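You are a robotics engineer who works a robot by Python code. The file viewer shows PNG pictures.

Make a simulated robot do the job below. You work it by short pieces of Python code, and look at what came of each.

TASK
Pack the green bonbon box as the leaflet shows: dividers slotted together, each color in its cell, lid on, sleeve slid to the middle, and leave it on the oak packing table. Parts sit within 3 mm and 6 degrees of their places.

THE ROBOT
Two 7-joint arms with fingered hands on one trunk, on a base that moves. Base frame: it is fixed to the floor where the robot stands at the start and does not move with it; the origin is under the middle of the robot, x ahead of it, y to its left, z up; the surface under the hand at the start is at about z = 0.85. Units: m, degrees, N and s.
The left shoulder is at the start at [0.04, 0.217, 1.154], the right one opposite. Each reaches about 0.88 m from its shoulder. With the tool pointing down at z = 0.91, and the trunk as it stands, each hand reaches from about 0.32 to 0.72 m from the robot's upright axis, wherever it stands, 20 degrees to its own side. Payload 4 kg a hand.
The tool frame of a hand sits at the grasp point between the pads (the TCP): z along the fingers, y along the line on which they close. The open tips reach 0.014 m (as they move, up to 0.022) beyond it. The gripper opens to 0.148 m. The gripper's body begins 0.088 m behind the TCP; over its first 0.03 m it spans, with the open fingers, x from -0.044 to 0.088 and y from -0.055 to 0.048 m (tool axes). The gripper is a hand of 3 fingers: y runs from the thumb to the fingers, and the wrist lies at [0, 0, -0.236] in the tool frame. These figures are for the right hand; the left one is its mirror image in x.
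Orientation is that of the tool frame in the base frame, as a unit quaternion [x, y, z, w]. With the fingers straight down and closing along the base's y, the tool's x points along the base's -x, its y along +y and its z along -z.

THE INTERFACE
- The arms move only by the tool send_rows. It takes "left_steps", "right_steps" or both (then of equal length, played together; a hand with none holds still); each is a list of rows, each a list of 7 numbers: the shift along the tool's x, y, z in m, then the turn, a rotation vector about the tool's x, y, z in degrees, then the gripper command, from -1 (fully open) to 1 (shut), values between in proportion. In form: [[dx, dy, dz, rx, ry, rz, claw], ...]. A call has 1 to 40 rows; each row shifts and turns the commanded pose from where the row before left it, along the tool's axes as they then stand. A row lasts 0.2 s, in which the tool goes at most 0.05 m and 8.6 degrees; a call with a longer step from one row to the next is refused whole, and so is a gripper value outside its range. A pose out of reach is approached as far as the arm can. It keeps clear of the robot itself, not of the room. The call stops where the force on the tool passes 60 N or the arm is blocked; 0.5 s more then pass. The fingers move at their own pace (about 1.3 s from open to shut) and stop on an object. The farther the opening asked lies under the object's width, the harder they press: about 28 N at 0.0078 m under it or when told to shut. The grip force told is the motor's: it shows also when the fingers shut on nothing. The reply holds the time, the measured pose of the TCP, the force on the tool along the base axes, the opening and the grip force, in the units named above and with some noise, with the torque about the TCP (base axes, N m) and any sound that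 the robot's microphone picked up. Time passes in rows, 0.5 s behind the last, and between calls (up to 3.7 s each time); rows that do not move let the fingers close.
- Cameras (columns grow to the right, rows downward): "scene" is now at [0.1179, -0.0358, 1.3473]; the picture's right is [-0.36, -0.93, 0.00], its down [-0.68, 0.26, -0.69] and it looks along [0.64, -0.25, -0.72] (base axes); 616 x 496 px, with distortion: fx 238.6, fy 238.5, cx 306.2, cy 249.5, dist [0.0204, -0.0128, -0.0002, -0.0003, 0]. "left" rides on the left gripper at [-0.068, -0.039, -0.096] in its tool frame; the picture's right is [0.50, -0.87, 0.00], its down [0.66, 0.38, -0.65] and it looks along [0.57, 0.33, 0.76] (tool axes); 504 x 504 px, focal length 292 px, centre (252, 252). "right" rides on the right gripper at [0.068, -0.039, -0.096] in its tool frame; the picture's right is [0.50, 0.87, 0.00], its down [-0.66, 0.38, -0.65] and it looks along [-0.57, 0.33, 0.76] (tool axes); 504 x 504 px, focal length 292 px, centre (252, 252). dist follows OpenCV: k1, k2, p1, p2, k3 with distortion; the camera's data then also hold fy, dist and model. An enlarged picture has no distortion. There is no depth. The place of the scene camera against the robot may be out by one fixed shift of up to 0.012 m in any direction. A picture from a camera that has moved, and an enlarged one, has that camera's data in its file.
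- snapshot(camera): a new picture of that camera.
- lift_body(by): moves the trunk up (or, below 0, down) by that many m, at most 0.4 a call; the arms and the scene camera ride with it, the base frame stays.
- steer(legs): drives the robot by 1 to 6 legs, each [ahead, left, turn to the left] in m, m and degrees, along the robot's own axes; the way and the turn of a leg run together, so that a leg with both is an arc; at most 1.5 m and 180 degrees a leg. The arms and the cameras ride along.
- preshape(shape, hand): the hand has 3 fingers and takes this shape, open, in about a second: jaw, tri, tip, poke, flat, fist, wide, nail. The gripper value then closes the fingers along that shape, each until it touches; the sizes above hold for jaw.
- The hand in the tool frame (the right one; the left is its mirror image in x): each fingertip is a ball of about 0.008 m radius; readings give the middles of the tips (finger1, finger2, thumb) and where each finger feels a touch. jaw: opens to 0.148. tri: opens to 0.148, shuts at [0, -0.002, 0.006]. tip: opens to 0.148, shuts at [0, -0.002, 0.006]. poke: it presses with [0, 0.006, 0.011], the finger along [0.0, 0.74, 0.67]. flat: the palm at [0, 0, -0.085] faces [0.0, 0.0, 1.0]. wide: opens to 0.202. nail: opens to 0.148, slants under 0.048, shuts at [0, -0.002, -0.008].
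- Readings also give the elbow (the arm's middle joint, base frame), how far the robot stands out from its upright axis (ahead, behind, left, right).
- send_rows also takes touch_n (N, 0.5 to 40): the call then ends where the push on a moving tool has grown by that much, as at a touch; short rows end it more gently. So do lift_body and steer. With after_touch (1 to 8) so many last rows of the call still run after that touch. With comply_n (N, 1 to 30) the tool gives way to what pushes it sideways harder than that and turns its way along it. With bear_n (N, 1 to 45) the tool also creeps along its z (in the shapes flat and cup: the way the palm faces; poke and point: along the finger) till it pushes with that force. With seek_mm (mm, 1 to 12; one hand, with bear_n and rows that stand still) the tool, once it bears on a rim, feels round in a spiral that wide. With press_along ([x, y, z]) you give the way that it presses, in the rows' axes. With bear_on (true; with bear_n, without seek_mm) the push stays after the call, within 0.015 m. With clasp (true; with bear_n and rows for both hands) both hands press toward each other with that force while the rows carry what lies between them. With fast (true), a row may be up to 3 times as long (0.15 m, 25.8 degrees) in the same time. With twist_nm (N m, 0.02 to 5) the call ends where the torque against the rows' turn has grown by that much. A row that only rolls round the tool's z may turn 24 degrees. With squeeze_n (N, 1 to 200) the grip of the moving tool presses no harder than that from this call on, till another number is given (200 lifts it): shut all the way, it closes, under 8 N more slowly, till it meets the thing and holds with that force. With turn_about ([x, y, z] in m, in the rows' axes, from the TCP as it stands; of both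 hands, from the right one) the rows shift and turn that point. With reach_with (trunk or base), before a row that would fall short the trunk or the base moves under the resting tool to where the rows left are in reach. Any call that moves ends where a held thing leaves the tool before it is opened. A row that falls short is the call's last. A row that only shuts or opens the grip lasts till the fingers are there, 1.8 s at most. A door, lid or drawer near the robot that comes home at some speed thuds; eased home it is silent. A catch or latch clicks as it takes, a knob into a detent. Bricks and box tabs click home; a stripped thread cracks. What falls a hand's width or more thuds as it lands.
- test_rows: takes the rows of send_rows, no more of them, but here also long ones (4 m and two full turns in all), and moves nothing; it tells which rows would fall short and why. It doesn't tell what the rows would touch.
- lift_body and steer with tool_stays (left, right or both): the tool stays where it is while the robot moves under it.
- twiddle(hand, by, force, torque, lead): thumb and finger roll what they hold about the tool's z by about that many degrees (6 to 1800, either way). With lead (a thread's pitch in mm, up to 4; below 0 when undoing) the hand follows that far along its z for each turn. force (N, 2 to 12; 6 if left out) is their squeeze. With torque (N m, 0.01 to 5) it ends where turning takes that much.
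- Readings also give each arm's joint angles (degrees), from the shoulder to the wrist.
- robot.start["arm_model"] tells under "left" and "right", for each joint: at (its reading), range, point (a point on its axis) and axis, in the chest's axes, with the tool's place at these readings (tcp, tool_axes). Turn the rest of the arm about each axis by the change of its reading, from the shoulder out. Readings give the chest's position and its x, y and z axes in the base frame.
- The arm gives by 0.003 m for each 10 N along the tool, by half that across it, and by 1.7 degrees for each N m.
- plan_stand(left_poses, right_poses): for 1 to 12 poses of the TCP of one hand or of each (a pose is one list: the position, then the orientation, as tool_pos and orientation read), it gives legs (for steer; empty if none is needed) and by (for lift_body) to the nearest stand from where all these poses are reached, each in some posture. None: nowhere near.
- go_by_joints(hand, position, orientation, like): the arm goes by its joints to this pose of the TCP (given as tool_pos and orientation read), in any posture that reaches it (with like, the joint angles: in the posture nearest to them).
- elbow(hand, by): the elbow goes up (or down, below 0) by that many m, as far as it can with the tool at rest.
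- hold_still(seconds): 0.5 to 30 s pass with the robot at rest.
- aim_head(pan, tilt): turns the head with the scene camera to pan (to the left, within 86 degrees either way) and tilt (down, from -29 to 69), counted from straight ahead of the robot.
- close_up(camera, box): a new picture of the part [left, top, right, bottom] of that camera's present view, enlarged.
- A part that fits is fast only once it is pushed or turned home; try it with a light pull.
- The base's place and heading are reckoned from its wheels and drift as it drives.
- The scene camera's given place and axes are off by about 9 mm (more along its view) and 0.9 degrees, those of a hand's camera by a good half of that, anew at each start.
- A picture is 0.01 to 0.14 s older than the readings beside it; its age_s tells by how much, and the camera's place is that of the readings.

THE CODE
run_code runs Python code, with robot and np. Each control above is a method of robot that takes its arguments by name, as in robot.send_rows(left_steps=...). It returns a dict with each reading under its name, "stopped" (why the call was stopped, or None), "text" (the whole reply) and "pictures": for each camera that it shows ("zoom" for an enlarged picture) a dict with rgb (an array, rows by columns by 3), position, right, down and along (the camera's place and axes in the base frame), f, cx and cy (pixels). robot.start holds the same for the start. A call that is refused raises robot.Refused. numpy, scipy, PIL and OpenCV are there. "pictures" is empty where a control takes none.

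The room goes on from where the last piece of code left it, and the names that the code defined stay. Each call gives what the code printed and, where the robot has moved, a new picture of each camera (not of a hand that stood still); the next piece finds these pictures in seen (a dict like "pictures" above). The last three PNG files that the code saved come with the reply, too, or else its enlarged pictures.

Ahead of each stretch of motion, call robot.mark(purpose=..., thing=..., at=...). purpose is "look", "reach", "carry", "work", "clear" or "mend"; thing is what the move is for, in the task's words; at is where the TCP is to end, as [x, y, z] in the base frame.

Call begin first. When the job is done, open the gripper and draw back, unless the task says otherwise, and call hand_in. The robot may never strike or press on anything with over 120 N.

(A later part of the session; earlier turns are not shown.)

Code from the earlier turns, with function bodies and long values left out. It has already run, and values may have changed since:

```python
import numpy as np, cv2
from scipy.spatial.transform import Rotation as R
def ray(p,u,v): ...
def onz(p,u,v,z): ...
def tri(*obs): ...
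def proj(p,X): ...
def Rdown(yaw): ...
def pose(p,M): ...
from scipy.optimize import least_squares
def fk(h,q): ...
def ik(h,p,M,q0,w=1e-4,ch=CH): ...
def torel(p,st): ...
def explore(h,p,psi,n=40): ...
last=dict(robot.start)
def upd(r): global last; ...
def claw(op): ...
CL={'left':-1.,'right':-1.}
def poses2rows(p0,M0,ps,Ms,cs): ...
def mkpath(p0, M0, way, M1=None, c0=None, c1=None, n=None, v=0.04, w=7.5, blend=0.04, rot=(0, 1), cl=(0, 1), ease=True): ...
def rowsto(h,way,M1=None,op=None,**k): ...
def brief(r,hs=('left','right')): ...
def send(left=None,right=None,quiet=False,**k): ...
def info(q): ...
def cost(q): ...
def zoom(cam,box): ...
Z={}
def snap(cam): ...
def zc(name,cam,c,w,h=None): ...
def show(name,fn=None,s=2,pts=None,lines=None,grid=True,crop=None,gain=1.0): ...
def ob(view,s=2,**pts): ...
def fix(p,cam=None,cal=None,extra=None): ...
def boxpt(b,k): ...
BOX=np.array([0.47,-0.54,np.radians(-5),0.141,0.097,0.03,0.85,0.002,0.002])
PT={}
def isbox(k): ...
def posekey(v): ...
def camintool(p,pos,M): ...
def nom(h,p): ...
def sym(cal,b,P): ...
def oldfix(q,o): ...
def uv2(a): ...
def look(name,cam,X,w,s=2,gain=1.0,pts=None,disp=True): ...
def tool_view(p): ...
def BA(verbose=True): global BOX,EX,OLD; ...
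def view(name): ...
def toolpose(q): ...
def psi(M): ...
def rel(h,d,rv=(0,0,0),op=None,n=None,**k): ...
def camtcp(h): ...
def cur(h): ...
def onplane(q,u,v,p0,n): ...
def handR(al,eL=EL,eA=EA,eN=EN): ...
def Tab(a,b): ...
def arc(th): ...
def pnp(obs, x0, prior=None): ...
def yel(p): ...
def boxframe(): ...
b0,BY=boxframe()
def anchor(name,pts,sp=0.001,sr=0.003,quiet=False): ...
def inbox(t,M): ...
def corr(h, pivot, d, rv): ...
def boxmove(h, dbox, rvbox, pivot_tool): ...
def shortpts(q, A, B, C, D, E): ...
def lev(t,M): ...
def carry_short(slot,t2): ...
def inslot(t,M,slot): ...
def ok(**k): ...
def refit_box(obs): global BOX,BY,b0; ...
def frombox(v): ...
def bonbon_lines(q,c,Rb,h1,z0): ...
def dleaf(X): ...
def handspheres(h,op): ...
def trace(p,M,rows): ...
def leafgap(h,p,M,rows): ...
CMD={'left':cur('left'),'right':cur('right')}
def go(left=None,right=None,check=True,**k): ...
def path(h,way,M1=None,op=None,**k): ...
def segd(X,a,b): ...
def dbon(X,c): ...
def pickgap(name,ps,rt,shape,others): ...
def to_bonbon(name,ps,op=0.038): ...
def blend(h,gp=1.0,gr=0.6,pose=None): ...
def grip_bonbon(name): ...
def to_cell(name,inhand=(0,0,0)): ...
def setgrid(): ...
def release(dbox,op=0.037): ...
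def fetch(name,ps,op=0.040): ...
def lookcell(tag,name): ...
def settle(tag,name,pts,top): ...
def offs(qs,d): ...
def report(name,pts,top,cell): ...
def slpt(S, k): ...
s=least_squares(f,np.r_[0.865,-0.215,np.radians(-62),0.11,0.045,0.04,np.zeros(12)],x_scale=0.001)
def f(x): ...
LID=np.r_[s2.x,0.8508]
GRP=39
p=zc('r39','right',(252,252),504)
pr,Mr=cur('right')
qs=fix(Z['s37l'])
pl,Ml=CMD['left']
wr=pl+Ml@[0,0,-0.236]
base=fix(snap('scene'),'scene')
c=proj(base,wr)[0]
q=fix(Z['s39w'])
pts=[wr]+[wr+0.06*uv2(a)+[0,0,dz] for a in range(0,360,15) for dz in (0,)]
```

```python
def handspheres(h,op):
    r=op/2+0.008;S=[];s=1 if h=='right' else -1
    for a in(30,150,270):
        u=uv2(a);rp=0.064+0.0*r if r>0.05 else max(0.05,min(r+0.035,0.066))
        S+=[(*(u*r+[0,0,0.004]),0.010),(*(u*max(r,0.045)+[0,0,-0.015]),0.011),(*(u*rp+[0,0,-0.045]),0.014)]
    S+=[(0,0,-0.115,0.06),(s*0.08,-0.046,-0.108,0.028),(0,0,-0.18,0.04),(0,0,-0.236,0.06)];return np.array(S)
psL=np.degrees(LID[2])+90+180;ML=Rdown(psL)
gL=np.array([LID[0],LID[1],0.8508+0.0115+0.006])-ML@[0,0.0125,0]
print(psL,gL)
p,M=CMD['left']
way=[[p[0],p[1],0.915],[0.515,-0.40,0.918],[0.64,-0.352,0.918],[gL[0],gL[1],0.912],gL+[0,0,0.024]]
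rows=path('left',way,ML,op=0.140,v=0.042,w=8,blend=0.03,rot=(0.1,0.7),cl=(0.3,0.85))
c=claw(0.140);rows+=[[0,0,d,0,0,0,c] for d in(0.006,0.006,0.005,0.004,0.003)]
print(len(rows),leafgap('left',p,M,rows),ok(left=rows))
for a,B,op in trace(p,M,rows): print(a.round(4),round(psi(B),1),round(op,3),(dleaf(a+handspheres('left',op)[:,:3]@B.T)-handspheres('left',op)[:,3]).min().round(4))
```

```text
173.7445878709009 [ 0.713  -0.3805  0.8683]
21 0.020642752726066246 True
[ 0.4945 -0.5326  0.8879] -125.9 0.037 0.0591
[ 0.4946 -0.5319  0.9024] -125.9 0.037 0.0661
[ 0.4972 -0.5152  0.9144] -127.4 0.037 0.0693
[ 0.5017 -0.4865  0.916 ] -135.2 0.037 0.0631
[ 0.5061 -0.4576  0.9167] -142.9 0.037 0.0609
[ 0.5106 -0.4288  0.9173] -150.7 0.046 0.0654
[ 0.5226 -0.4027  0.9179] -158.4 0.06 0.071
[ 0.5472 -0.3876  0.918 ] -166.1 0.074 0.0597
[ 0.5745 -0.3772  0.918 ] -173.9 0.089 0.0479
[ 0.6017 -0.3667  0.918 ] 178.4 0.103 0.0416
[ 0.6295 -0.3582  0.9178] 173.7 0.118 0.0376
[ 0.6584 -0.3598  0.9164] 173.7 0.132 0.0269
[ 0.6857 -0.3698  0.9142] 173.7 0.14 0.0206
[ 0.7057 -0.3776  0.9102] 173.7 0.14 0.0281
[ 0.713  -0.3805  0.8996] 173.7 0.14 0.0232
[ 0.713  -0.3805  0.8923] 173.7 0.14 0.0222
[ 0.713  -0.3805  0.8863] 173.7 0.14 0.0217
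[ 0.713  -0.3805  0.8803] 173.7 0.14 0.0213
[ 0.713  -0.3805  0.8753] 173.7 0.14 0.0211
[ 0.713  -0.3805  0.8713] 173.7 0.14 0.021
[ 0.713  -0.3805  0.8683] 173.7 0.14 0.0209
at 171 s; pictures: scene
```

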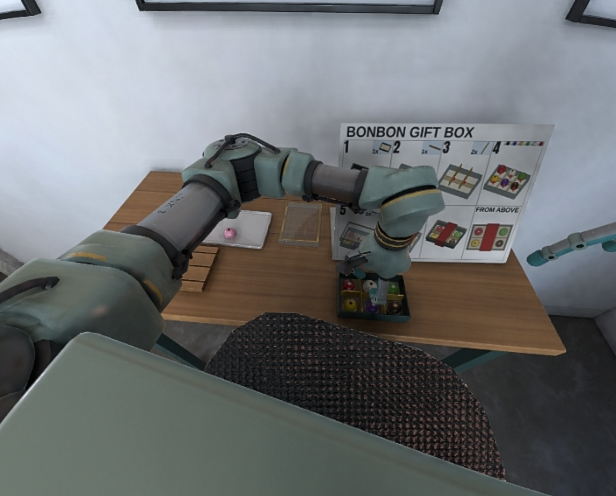

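```python
robot.mark(purpose='reach',thing='lid',at=list(map(float,gL)))
r=go(left=rows)
GRP=40
snap('left');p=zc('l40','left',(252,252),504);p['grp']=GRP;p['tool']=cur('left')
q=fix(p);ks=[a+b+c for a in'TB' for b in'NF' for c in'LR']
uv=proj(q,[slpt(LID,k) for k in ks]);print(dict(zip(ks,(uv*2).round(0).tolist())))
show('l40',s=2,gain=1.3,pts=uv-0.5)
look('s40','scene',frombox([0,0,-0.02]),104,gain=1.8)
```

```text
t 176.0 stopped None
left [0.7158, -0.3807, 0.8671] psi 173.51 z [ 0.0045  0.004  -1.    ] F [-0.1, 0.0, -1.3] M [0.03, 0.0, 0.01] op 0.1391 gf 0.1 q [89.3, 32.4, -98.1, 87.8, -120.4, 97.5, 37.5] el [0.6037, -0.1237, 1.1473]
  | left joints allow a turn about the tool's z of: [210.0, -160.0]
   left cmd [ 0.713  -0.3805  0.8683] is-cmd mm [ 2.4 -0.3 -1. ] [ 0.27 -0.08  0.15] tips [[-0.0672, 0.0396, 0.0058], [0.067, 0.0392, 0.0058], [-0.0008, -0.0775, 0.0065]]
{'TNL': [25.0, 487.0], 'TNR': [346.0, 712.0], 'TFL': [711.0, 43.0], 'TFR': [848.0, 544.0], 'BNL': [71.0, 440.0], 'BNR': [357.0, 664.0], 'BFL': [680.0, 36.0], 'BFR': [817.0, 495.0]}
at 176 s; pictures: scene, left, l40.png, s40.png
```

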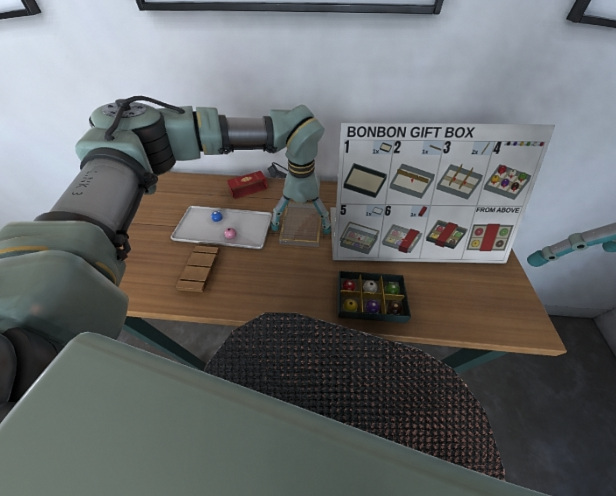

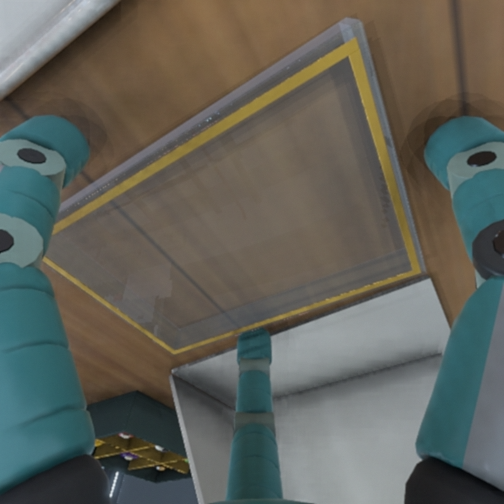

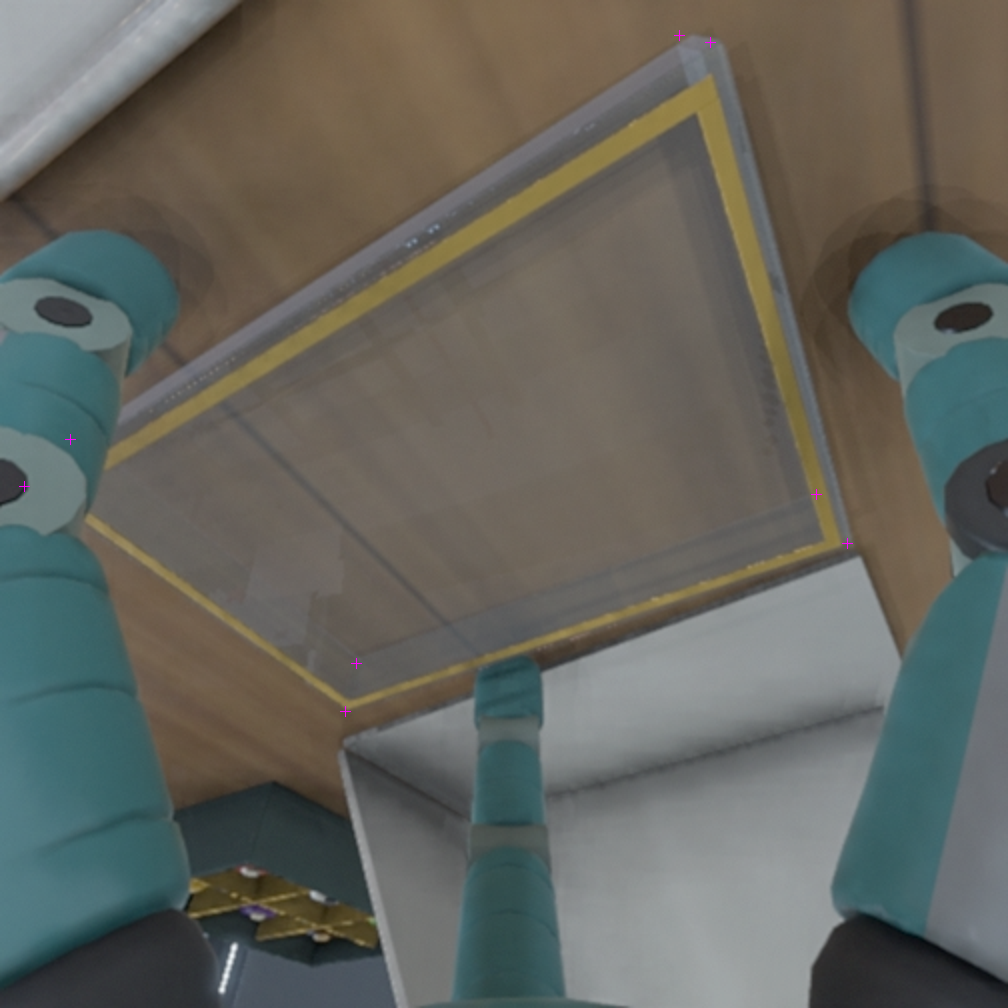

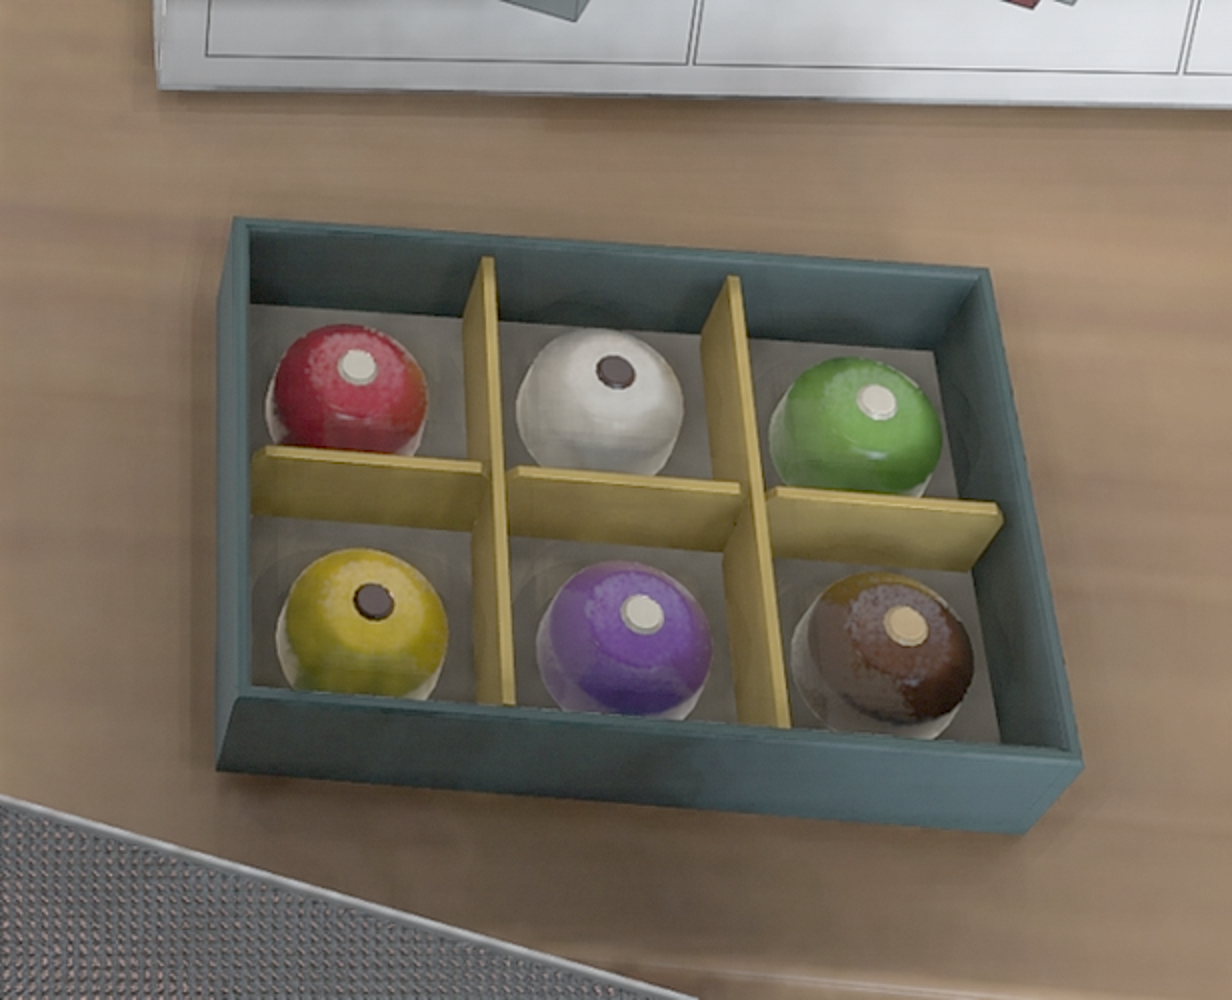

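```python
qs=anchor('s40',dict(bTFL=(233,217),bTFR=(989,269),bTNL=(235,698),bTNR=(1084,765),bBNL=(216,770),bBNR=(1024,834),leafBL=(159,89)))
offs(qs,dict(red=(357,367),white=(616,372),green=(877,401),yellow=(374,601),purple=(642,613),brown=(906,625)))
qs=fix(Z['s37l'],extra=s.x[6:12])
def lidloc(X):
    u=np.array([np.cos(LID[2]),np.sin(LID[2]),0]);v=np.array([-np.sin(LID[2]),np.cos(LID[2]),0]);d=X-[LID[0],LID[1],0];return np.array([d@u,d@v])
for k,uv in dict(NL=(272,748),FL=(392,178),FR=(914,210),NR=(867,792),iNL=(297,737),iFL=(406,190),iFR=(897,219),iNR=(853,776)).items():
    print(k,lidloc(onz(qs,uv[0]/2,uv[1]/2,0.8508+LID[5])).round(4))
zc('l40a','left',(352,40),84);show('l40a',s=2,gain=1.5)
```

```text
s40 extra [ 0.1  0.5 -0.8  2.1 -0.4  2.1] res [ 0.7  0.  -0.3 -0.1 -0.   0.6 -0.1  0.1  0.3  0.3 -0.2  0.3 -0.4 -1.2]
red off mm [-1.5  1.9]
white off mm [ 0.7 -1. ]
green off mm [2.4 1.2]
yellow off mm [0.2 2.2]
purple off mm [1.2 0.6]
brown off mm [ 1.3 -0.9]
NL [-0.0501 -0.0717]
FL [-0.0502  0.072 ]
FR [0.0496 0.0722]
NR [ 0.0495 -0.072 ]
iNL [-0.0463 -0.0689]
iFL [-0.0471  0.0688]
iFR [0.0465 0.0693]
iNR [ 0.047  -0.0688]
at 176 s; pictures: l40a.png
```

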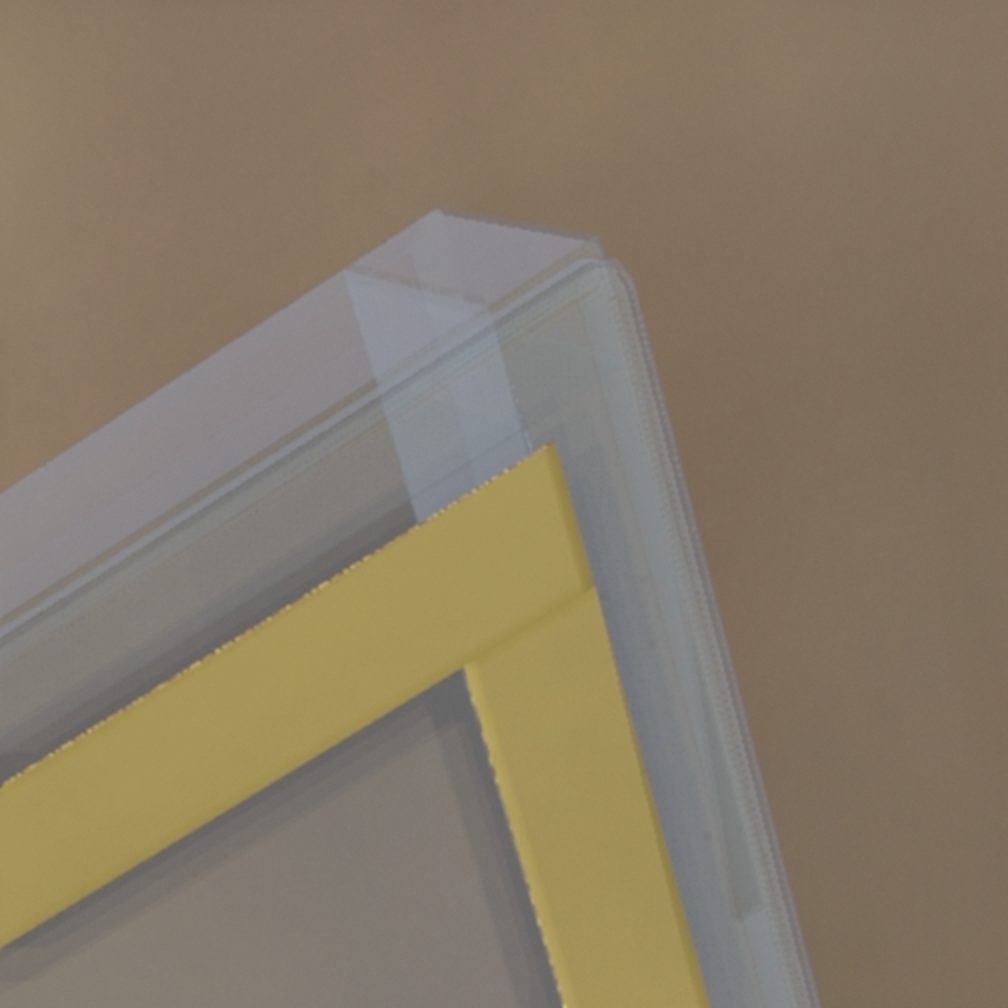

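```python
LM=dict(FL=(-0.0498,-0.072,0),FR=(0.0498,-0.072,0),NR=(0.0498,0.072,0),NL=(-0.0498,0.072,0),iFL=(-0.0468,-0.069,0),iFR=(0.0468,-0.069,0),BFL=(-0.052,-0.0738,0.0175),BFR=(0.052,-0.0738,0.0175),BNR=(0.052,0.0738,0.0175))
qt=tool_view(Z['l40']);qa=tool_view(Z['l40a'])
obs=[(qa,LM['FL'],(554,442)),(qa,LM['iFL'],(466,665)),(qa,LM['BFL'],(437,209)),(qt,LM['FR'],(841,545)),(qt,LM['NR'],(347,710))]
def lvl(t,M): return np.r_[M[:2,2]/0.003]
# weight the enlarged view less
def pnpw(obs,x0,prior=None):
    def f(x):
        M=R.from_rotvec(x[3:]).as_matrix()@x0[1];e=[]
        for q,m,uv in obs:
            sc=max(1,q['f']/292/2)
            e+=list((proj(q,x[:3]+M@np.array(m))[0]-np.array(uv)/2)/sc)
        if prior: e+=list(prior(x[:3],M))
        return np.array(e)
    s=least_squares(f,np.r_[x0[0],0,0,0],x_scale=0.001);M=R.from_rotvec(s.x[3:]).as_matrix()@x0[1]
    return s.x[:3],M,s.fun.round(1),np.sqrt(np.diag(np.linalg.pinv(s.jac.T@s.jac)))
t,Mh,res,sd=pnpw(obs,(np.array([0,0.0125,0.0]),np.eye(3)),lvl);print(t,R.from_matrix(Mh).as_rotvec(degrees=True),res,sd)
t,Mh,res,sd=pnpw(obs,(np.array([0,0.0125,0.0]),np.eye(3)));print(t,R.from_matrix(Mh).as_rotvec(degrees=True),res,sd)
```

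```text
[ 0.0003  0.0143 -0.0022] [ 0.1335 -0.1527  0.0989] [ 1.4 -1.4  0.5 -0.6 -2.3  2.2  0.8  0.8 -0.4 -0.9 -0.9 -0.8] [0.0002 0.0002 0.0005 0.0026 0.0027 0.0028]
[ 0.0002  0.0145 -0.0026] [ 0.4022 -0.744  -0.0082] [ 1.5 -0.8  0.4  0.3 -2.3  0.6  0.8  0.9 -0.2 -1.6] [0.0002 0.0002 0.0005 0.0051 0.0064 0.0029]
at 176 s; pictures: none, as the robot has not moved
```

```python
robot.mark(purpose='reach',thing='lid',at=list(map(float,gL)))
rows=[[0,0.0008,-0.0004,0,0,0,claw(0.134)],[0,0.0008,-0.0004,0,0,0,claw(0.129)],[0,0,0,0,0,0,claw(0.112)],[0,0,0,0,0,0,claw(0.112)]]
r=go(left=rows,squeeze_n=6)
GRP=41
snap('left');p=zc('l41','left',(252,252),504);p['grp']=GRP;p['tool']=cur('left');show('l41',s=2,gain=1.3)
```

```text
t 178.1 stopped None
left [0.7139, -0.3806, 0.8692] psi 173.51 z [ 0.0045  0.004  -1.    ] F [-0.1, 0.3, -0.6] M [0.01, -0.02, 0.04] op 0.1199 gf 5.9 q [89.4, 32.5, -98.1, 88.1, -120.4, 97.6, 37.8] el [0.6048, -0.1219, 1.147]
  | left_touch: [[-0.0528, 0.0342, 0.0061], [0.0525, 0.0325, 0.006], [-0.0005, -0.0604, 0.0035]]
  | left joints allow a turn about the tool's z of: [210.0, -160.0]
   left cmd [ 0.7114 -0.3803  0.8691] is-cmd mm [ 2.3  0.2 -2.2] [ 0.24 -0.13  0.21] tips [[-0.0584, 0.034, 0.0057], [0.0566, 0.0329, 0.0077], [-0.0004, -0.0671, 0.0062]]
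at 178 s; pictures: scene, left, l41.png
```

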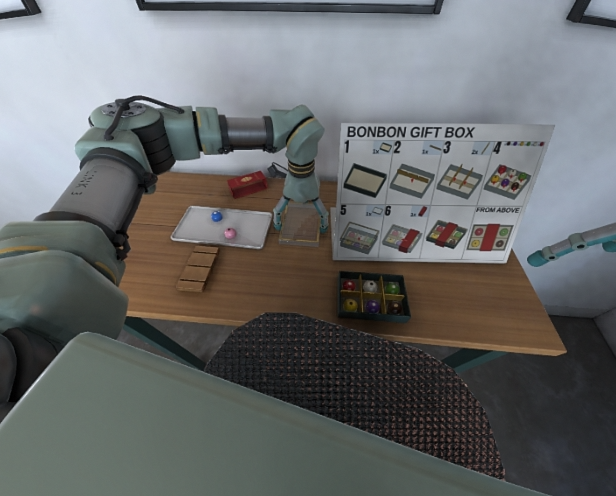

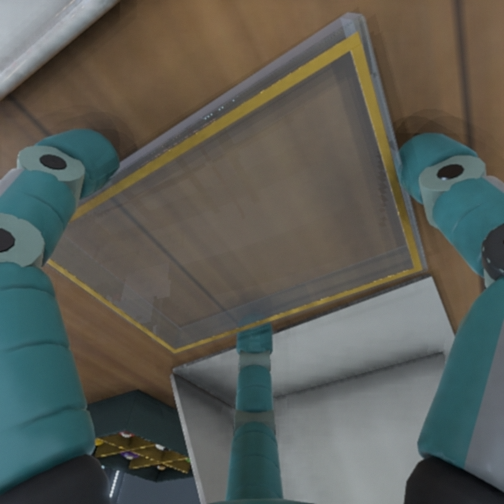

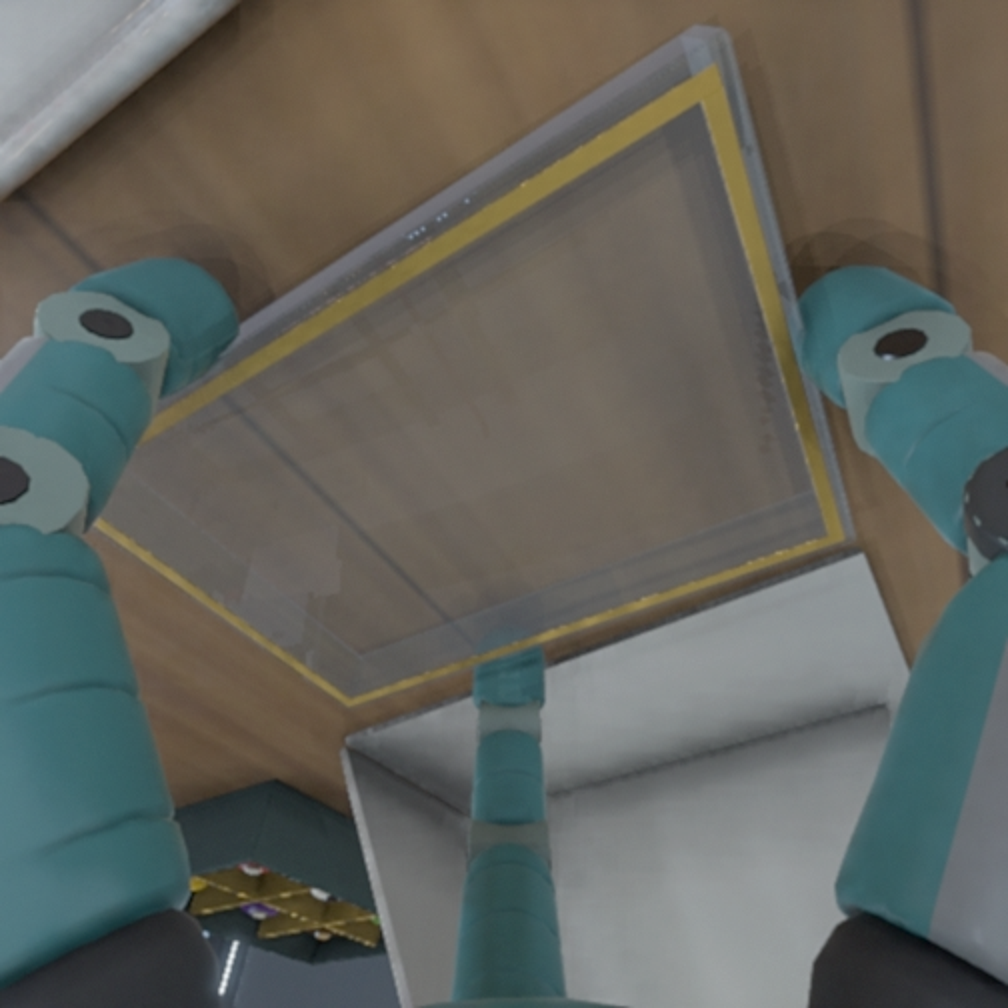

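```python
qt=tool_view(Z['l41'])
obs=[(qt,LM['FL'],(716,64)),(qt,LM['iFL'],(701,103)),(qt,LM['BFL'],(695,26)),(qt,LM['FR'],(845,540)),(qt,LM['NR'],(350,707))]
tL,MhL,res,sd=pnpw(obs,(np.array([0,0.0125,0.0]),np.eye(3)),lvl);print(tL,R.from_matrix(MhL).as_rotvec(degrees=True),res,sd)
Mt=Rdown(90+BY)@MhL.T
Mt=Rdown(psi(Mt))
hov=frombox([0,0,-(BOX[5]+0.005+0.0175)])-Mt@tL
print(hov,psi(Mt))
p,M=CMD['left'];c=CL['left']
rows=[[0,0,-0.004,0,0,0,c],[0,0,-0.008,0,0,0,c]];p1=p+M@[0,0,-0.012]
rows+=mkpath(p1,M,[[p[0]-0.003,p[1]+0.006,0.912],[0.62,-0.345,0.92],[0.50,-0.39,0.922],[hov[0],hov[1],0.924],hov+[0,0,0.014]],Mt,c,c,v=0.03,w=7,blend=0.04,rot=(0.3,0.8))
rows+=[[0,0,d,0,0,0,c] for d in(0.004,0.004,0.003,0.002,0.001)]
edge=np.array([[sx*0.052,y,z] for sx in(-1,1) for y in np.linspace(-0.074,0.074,9) for z in(0,0.0175)]+[[x,sy*0.074,z] for sy in(-1,1) for x in np.linspace(-0.052,0.052,7) for z in(0,0.0175)])+tL
print(len(rows),ok(left=rows))
for a,B,op in trace(p,M,rows): print(a.round(4),round(psi(B),1),(dleaf(a+handspheres('left',0.12)[:,:3]@B.T)-handspheres('left',0.12)[:,3]).min().round(4),dleaf(a+edge@B.T).min().round(4))
```

```text
[-0.      0.0133 -0.0015] [ 0.0038 -0.0756 -0.1082] [ 0.4 -0.5  0.2 -0.9 -1.   1.6  0.7  0.5 -0.3 -0.6 -0.4 -0. ] [0.0002 0.0002 0.0005 0.0027 0.0029 0.003 ]
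[ 0.4704 -0.5422  0.9028] 83.98913351988621
36 True
[ 0.7114 -0.3803  0.8731] 173.7 0.0212 0.0439
[ 0.7114 -0.3803  0.8811] 173.7 0.0216 0.0416
[ 0.7111 -0.3796  0.8848] 173.7 0.0226 0.0411
[ 0.7103 -0.3781  0.8923] 173.7 0.0248 0.0405
[ 0.7074 -0.3755  0.9028] 173.7 0.0294 0.0405
[ 0.6955 -0.3704  0.9105] 173.7 0.0287 0.0441
[ 0.6816 -0.3655  0.914 ] 173.7 0.028 0.0474
[ 0.6672 -0.3606  0.9157] 173.7 0.0317 0.0502
[ 0.6528 -0.356   0.917 ] 173.7 0.0358 0.053
[ 0.6379 -0.3528  0.9182] 173.7 0.0402 0.0545
[ 0.6228 -0.3516  0.9191] 173.7 0.0455 0.054
[ 0.6076 -0.3527  0.9199] 168.9 0.0568 0.0495
[ 0.5927 -0.3558  0.9204] 162.0 0.0661 0.0382
[ 0.5783 -0.3606  0.9207] 155.1 0.0566 0.0238
[ 0.564  -0.366   0.9209] 148.2 0.0446 0.0199
[ 0.5498 -0.3713  0.9212] 141.3 0.0336 0.0321
[ 0.5355 -0.3768  0.9214] 134.4 0.0296 0.0415
[ 0.522  -0.3837  0.9217] 127.5 0.0357 0.0447
[ 0.5102 -0.3933  0.9219] 120.6 0.0482 0.0409
[ 0.5011 -0.4055  0.9222] 113.7 0.0543 0.032
[ 0.495  -0.4194  0.9224] 106.8 0.0512 0.0369
[ 0.4914 -0.4342  0.9226] 99.9 0.0547 0.0442
[ 0.4885 -0.4491  0.9228] 93.0 0.0603 0.0518
[ 0.4856 -0.4641  0.923 ] 86.1 0.0511 0.0584
[ 0.4827 -0.479   0.9232] 84.0 0.0488 0.0591
[ 0.4797 -0.494   0.9234] 84.0 0.0509 0.0604
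[ 0.4768 -0.509   0.9235] 84.0 0.0529 0.0618
[ 0.4739 -0.5239  0.9234] 84.0 0.0549 0.0632
[ 0.4717 -0.5351  0.9227] 84.0 0.056 0.0634
[ 0.4704 -0.5421  0.9206] 84.0 0.056 0.0633
[ 0.4704 -0.5422  0.9168] 84.0 0.0542 0.0615
[ 0.4704 -0.5422  0.9128] 84.0 0.0522 0.0596
[ 0.4704 -0.5422  0.9088] 84.0 0.0503 0.0576
[ 0.4704 -0.5422  0.9058] 84.0 0.0489 0.0562
[ 0.4704 -0.5422  0.9038] 84.0 0.0479 0.0552
[ 0.4704 -0.5422  0.9028] 84.0 0.0474 0.0547
at 178 s; pictures: scene
```

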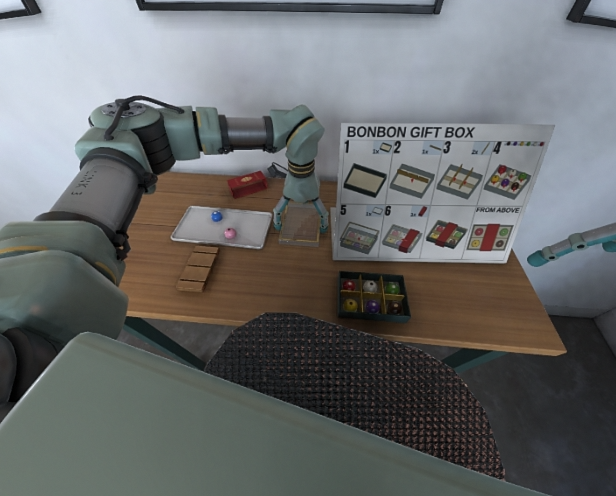

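```python
rows=[[0,0,-0.004,0,0,0,c],[0,0,-0.008,0,0,0,c]]
rows+=mkpath(p1,M,[[p[0]-0.003,p[1]+0.006,0.912],[0.62,-0.342,0.92],[0.495,-0.38,0.922],[hov[0],hov[1],0.924],hov+[0,0,0.014]],Mt,c,c,v=0.03,w=8,blend=0.04,rot=(0.28,0.9))
rows+=[[0,0,d,0,0,0,c] for d in(0.004,0.004,0.003,0.002,0.001)]
g=min(dleaf(a+edge@B.T).min() for a,B,op in trace(p,M,rows));print(len(rows),g);assert g>0.015
robot.mark(purpose='carry',thing='lid',at=list(map(float,hov)))
r=go(left=rows)
GRP=42
snap('left');p=zc('l42','left',(252,252),504);p['grp']=GRP;p['tool']=cur('left');show('l42',s=2,gain=1.5)
q=fix(p);print({k:(proj(q,boxpt(BOX,k) if isbox(k) else PT[k])[0]*2).round(0).tolist() for k in ['bTFL','bTFR','bTNL','bTNR','bBFL','bBFR','bBNL','bBNR','dLN','dLF','dRN','dRF','xL','xR']})
look('s42','scene',frombox([0,0,-0.03]),120,gain=1.8)
look('r42','right',frombox([0,0,-0.03]),150,gain=1.8)
```

```text
29 0.026937072174231098
t 184.3 stopped None
left [0.4717, -0.5421, 0.9042] psi 84.15 z [ 0.0039 -0.0022 -1.    ] F [-0.5, -0.2, 0.7] M [0.02, 0.01, 0.0] op 0.1198 gf 6.1 q [96.9, 5.5, -100.3, 111.3, -115.8, 94.0, -0.9] el [0.592, -0.2936, 1.1952]
  | left_touch: [[-0.0534, 0.0353, 0.0061], [0.0506, 0.0339, 0.0063], [-0.0003, -0.0612, 0.0049]]
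  | left joints allow a turn about the tool's z of: [170.0, -210.0]
   left cmd [ 0.4704 -0.5422  0.9028] is-cmd mm [0.8 0.4 0.3] [ 0.14 -0.35 -0.07] tips [[-0.0593, 0.0335, 0.0067], [0.0575, 0.0338, 0.0065], [0.0, -0.0655, 0.0062]]
{'bTFL': [112.0, 430.0], 'bTFR': [677.0, 67.0], 'bTNL': [366.0, 644.0], 'bTNR': [804.0, 480.0], 'bBFL': [169.0, 369.0], 'bBFR': [644.0, 55.0], 'bBNL': [382.0, 575.0], 'bBNR': [764.0, 415.0], 'dLN': [483.0, 581.0], 'dLF': [273.0, 344.0], 'dRN': [621.0, 528.0], 'dRF': [445.0, 236.0], 'xL': [395.0, 482.0], 'xR': [549.0, 408.0]}
at 184 s; pictures: scene, left, l42.png, s42.png, r42.png
```

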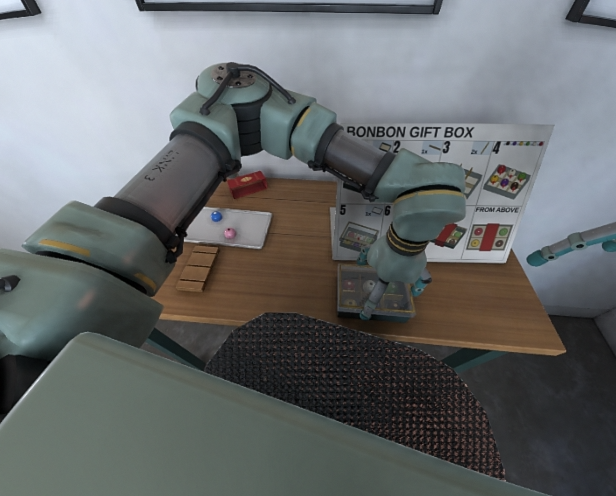

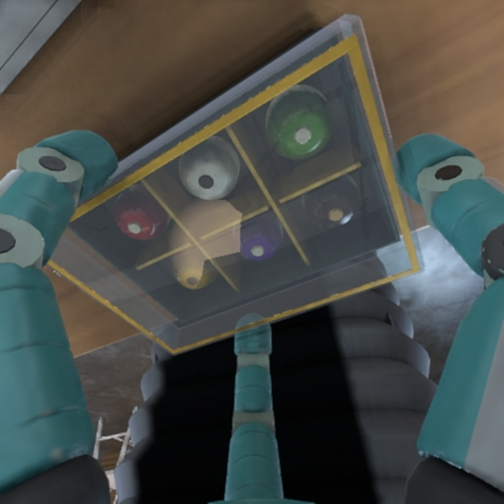

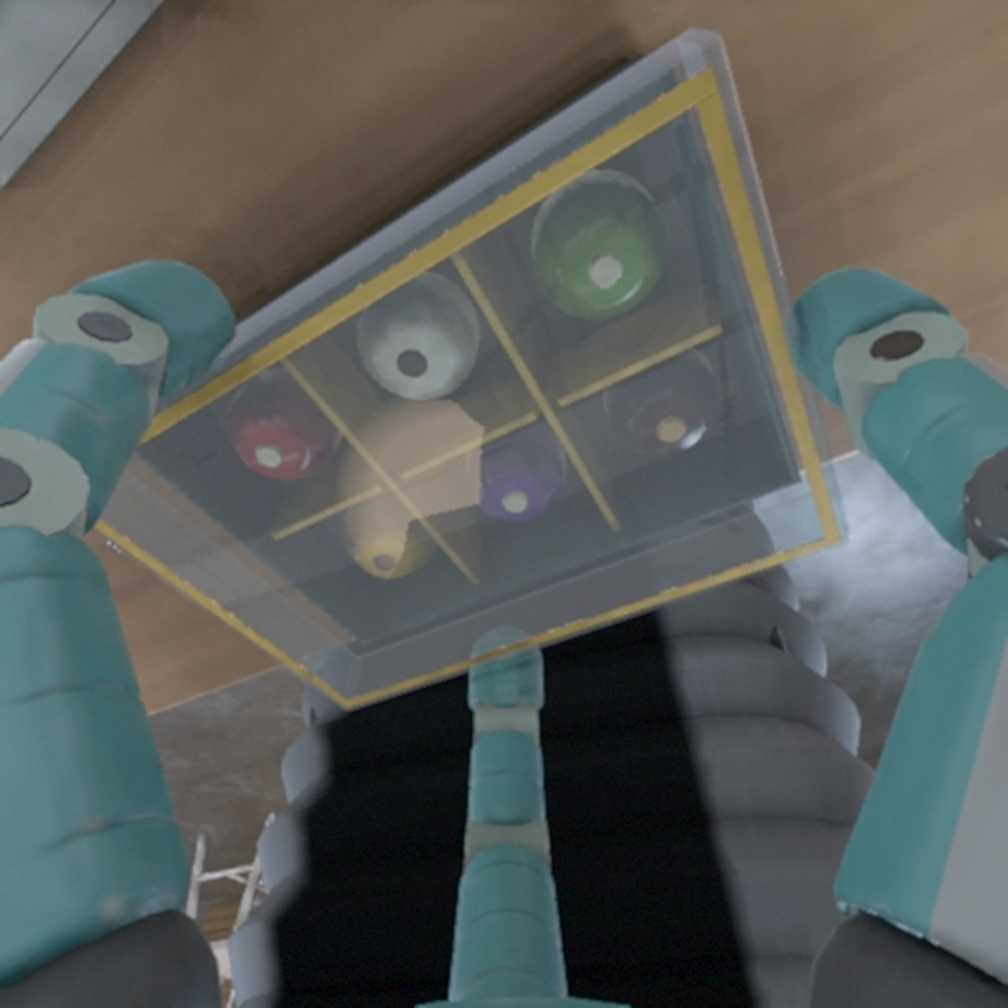

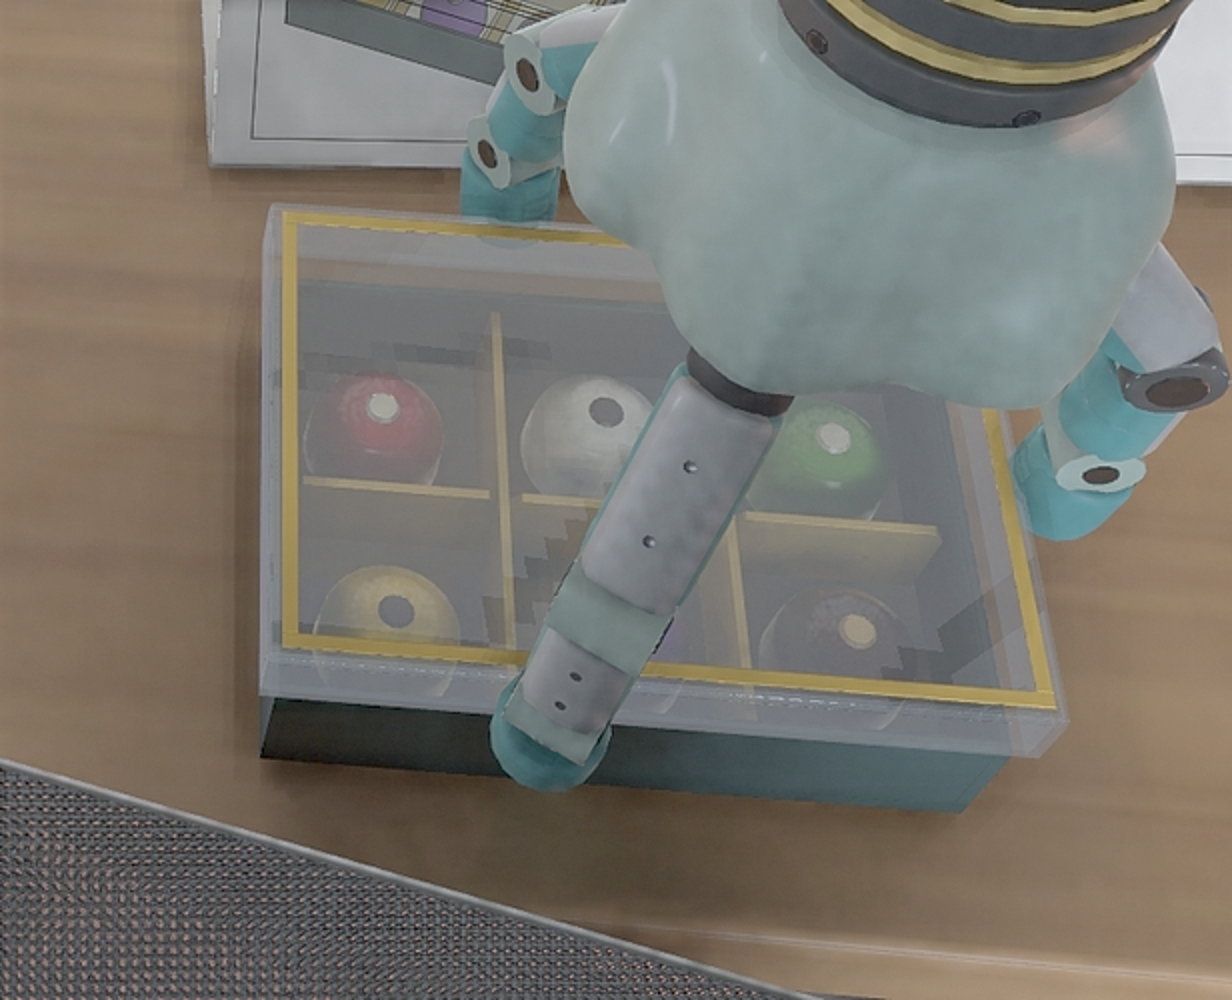

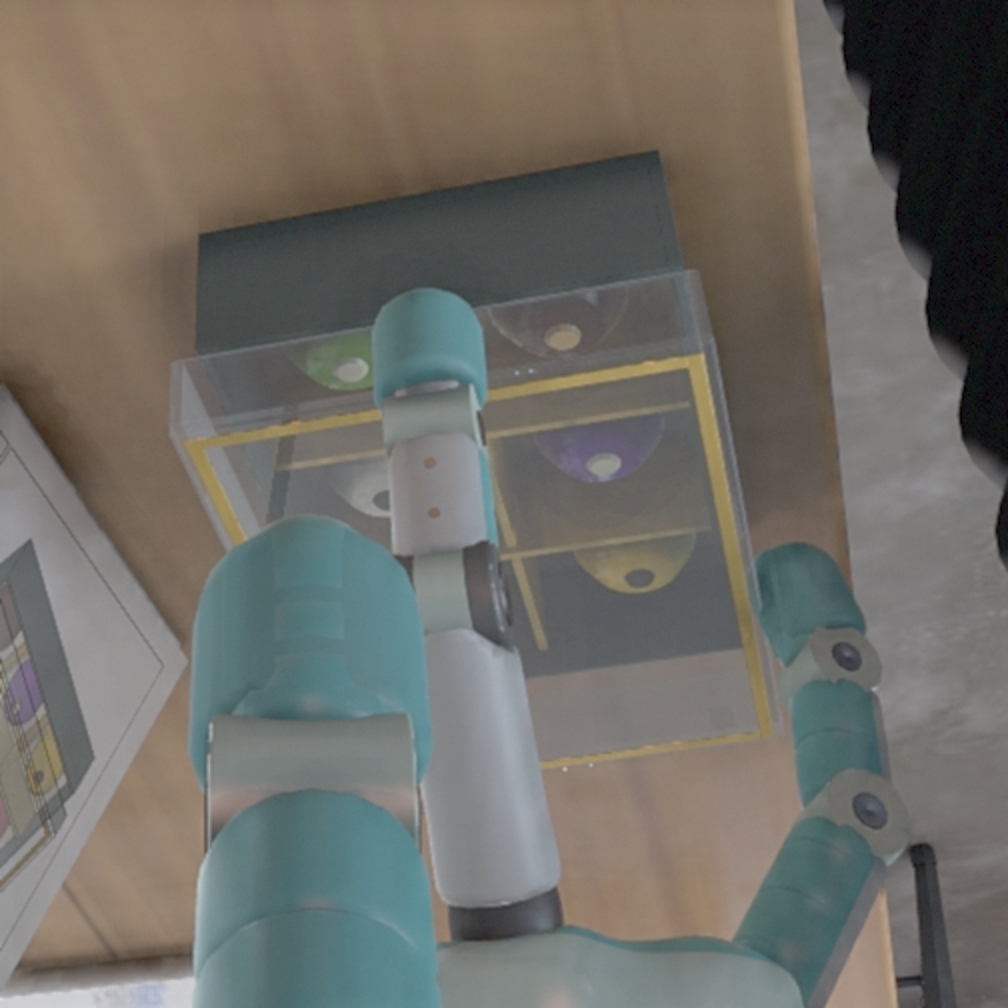

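```python
ql=anchor('l42',dict(bTNR=(803,480),bTNL=(362,643),dLN=(479,583),dRN=(617,529),xL=(392,483),xR=(547,409)),sp=0.0012)
qs=anchor('s42',dict(bBNL=(261,757),bBNR=(962,812),leafBL=(211,166),red_in=(382,406),dLF=(495,313)))
qr=anchor('r42',dict(bBFR=(199,234),bBNR=(659,151),bTNL=(747,647),leafBL=(187,660)),sp=0.0015,sr=0.004)
OL=[(ql,LM['FL'],(712,68)),(ql,LM['iFL'],(696,105)),(ql,LM['FR'],(840,541)),(ql,LM['NR'],(345,709)),(ql,LM['BFL'],(690,28))]
OS=[(qs,LM['NL'],(283,211)),(qs,LM['NR'],(283,646)),(qs,LM['FR'],(1056,708)),(qs,LM['BNR'],(260,696)),(qs,LM['BFR'],(1034,757))]
OR=[(qr,LM['FL'],(187,443)),(qr,LM['FR'],(702,352)),(qr,LM['NR'],(772,736)),(qr,LM['BFL'],(173,362)),(qr,LM['BFR'],(696,270))]
Mb=Rdown(180+BY)
def lidrep(obs):
    t,M,res,sd=pnp(obs,(frombox([0,0,-0.054]),Rdown(90+BY)))
    print('lid top in box',(inbox(t,M)[0]*1000).round(1),'rot (box axes)',(Mb.T@R.from_matrix(M@Rdown(90+BY).T).as_rotvec(degrees=True)).round(2),res);return t,M
for o in(OL,OS,OR,OL+OS+OR): t,Ml=lidrep(o)
print(inbox(frombox([0.01,0.02,-0.03]),np.eye(3))[0],Mb.T@(frombox([0.01,0.02,-0.03])-frombox([0,0,0])))
```

```text
l42 extra [ 0.5 -0.2  0.7 -0.2  1.6 -1.3] res [-0.4  0.5  0.6  0.7  0.4 -0.4  0.7 -0.1 -0.3 -0.3 -0.6 -0.2]
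s42 extra [ 0.1  0.2 -0.2  1.3 -0.4  2.6] res [ 0.   0.2 -0.3  0.1 -0.2 -1.   1.   0.  -0.5  0.6]
r42 extra [ 0.3 -0.2 -1.3  1.3  1.9 -2.7] res [ 0.3 -0.1 -0.9  0.6  1.8 -0.3 -1.3 -0.3]
lid top in box [ -1.2  -0.5 -54.8] rot (box axes) [ 1.94 -0.14 -0.15] [ 0.5 -0.6  0.5  0.4  0.2  0.2 -0.1 -0.4 -1.2  0.3]
lid top in box [  0.2  -1.6 -51.5] rot (box axes) [ 0.46 -0.57  0.02] [-0.7  0.1 -0.6  0.3 -0.1  0.5  1.1 -0.9  0.2 -0. ]
lid top in box [ -1.2  -0.3 -52.9] rot (box axes) [ 0.79 -0.38  0.  ] [-0.9 -1.3  0.2 -0.5 -0.  -0.2  0.5  1.4  0.3  0.6]
lid top in box [ -0.6  -0.4 -53.5] rot (box axes) [ 0.73 -0.48  0.02] [ 0.8 -1.7  1.  -1.2  0.7 -0.6  0.3 -0.4 -0.6  1.4 -2.  -0.4 -2.2  1.4  0.3  1.4 -0.4  0.   0.5  0.9 -1.4 -1.1  0.2 -0.2  0.   1.  -0.   1.5  0.3  0.9]
[ 0.01  0.02 -0.03] [ 0.01  0.02 -0.03]
at 184 s; pictures: none, as the robot has not moved
```

```python
p,M=CMD['left'];c=CL['left']
dM=R.from_rotvec(Mb@np.radians([-0.6,0.4,0])).as_matrix()
lc=frombox([-0.0007,-0.0006,-0.045])
M1=dM@M;p1=lc+dM@(p-lc)+Mb@[0.0007,0.0005,0.003]
ps=[p+(p1-p)*0.5,p1]+[p1-[0,0,0.003*i] for i in range(1,6)]+[p1-[0,0,0.015+0.0015*i] for i in range(1,5)]
Ms=[R.from_rotvec(Mb@np.radians([-0.3,0.2,0])).as_matrix()@M]+[M1]*10
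rows=poses2rows(p,M,ps,Ms,[c]*11)
robot.mark(purpose='carry',thing='lid',at=list(map(float,p1-[0,0,0.017])))
r=go(left=rows,touch_n=6);print(r['text'][:400])
GRP=43
snap('left');p=zc('l43','left',(252,252),504);p['grp']=GRP;p['tool']=cur('left');show('l43',s=2,gain=1.5)
look('s43','scene',frombox([0,0,-0.02]),120,gain=1.8)
look('r43','right',frombox([0,0,-0.02]),150,gain=1.8)
```

```text
t 187.2 stopped stopped in row 11 (left hand): the force on the tool changed by as much as was asked; the commanded pose now lies on the row's line, as far along as the tool got
left [0.4702, -0.543, 0.8823] psi 84.04 z [-0.0084 -0.0076 -0.9999] F [0.1, 0.1, 2.0] M [0.02, -0.05, -0.07] op 0.1191 gf 5.7 q [94.5, 5.5, -101.7, 110.6, -117.3, 92.3, -0.6] el [0.5898, -0.2909, 1.1813]
  | left_touch: [[-0.0531, 0.0353, 0.0067], [0.0517, 0.0337, 0.006], [-0.0006, -0.0608, 0.0047]]
  | left joints allow a turn about the tool's z of: [170.0, -200.0]
  | stopped in row 11 (left hand): the force on the tool changed by as much as was asked; the commanded pose now lies on the row's line, as far along as the tool got
   left cmd [ 0.4681 -0.5437  0.8818] is-cmd mm [0. 0. 0.] [0. 0. 0.] tips [[-0.0578, 0.0349, 0.0058], [0.0578, 0.0338, 0.006], [0.0, -0.0655, 0.0062]]
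t: 187.2
left_tool_pos: [0.4702, -0.543, 0.8823]
left_orientation: [0.052, 0.999, -0.004, -0.004]
left_wrist_force: [0.1, 0.1, 2.0]
left_moment: [0.02, -0.05, -0.07]
left_opening: 0.1191
left_gripper_force: 5.7
left_shape: nail
left_fingertips: [[-0.0578, 0.0349, 0.0058], [0.0578, 0.0338, 0.006], [0.0, -0.0655, 0.0062]]
left_touch: [[-0.0531, 0.0353, 0.0067], [0.0517, 0.0337, 0.006], [-0.0006, -0.
at 187 s; pictures: scene, left, l43.png, s43.png, r43.png
```

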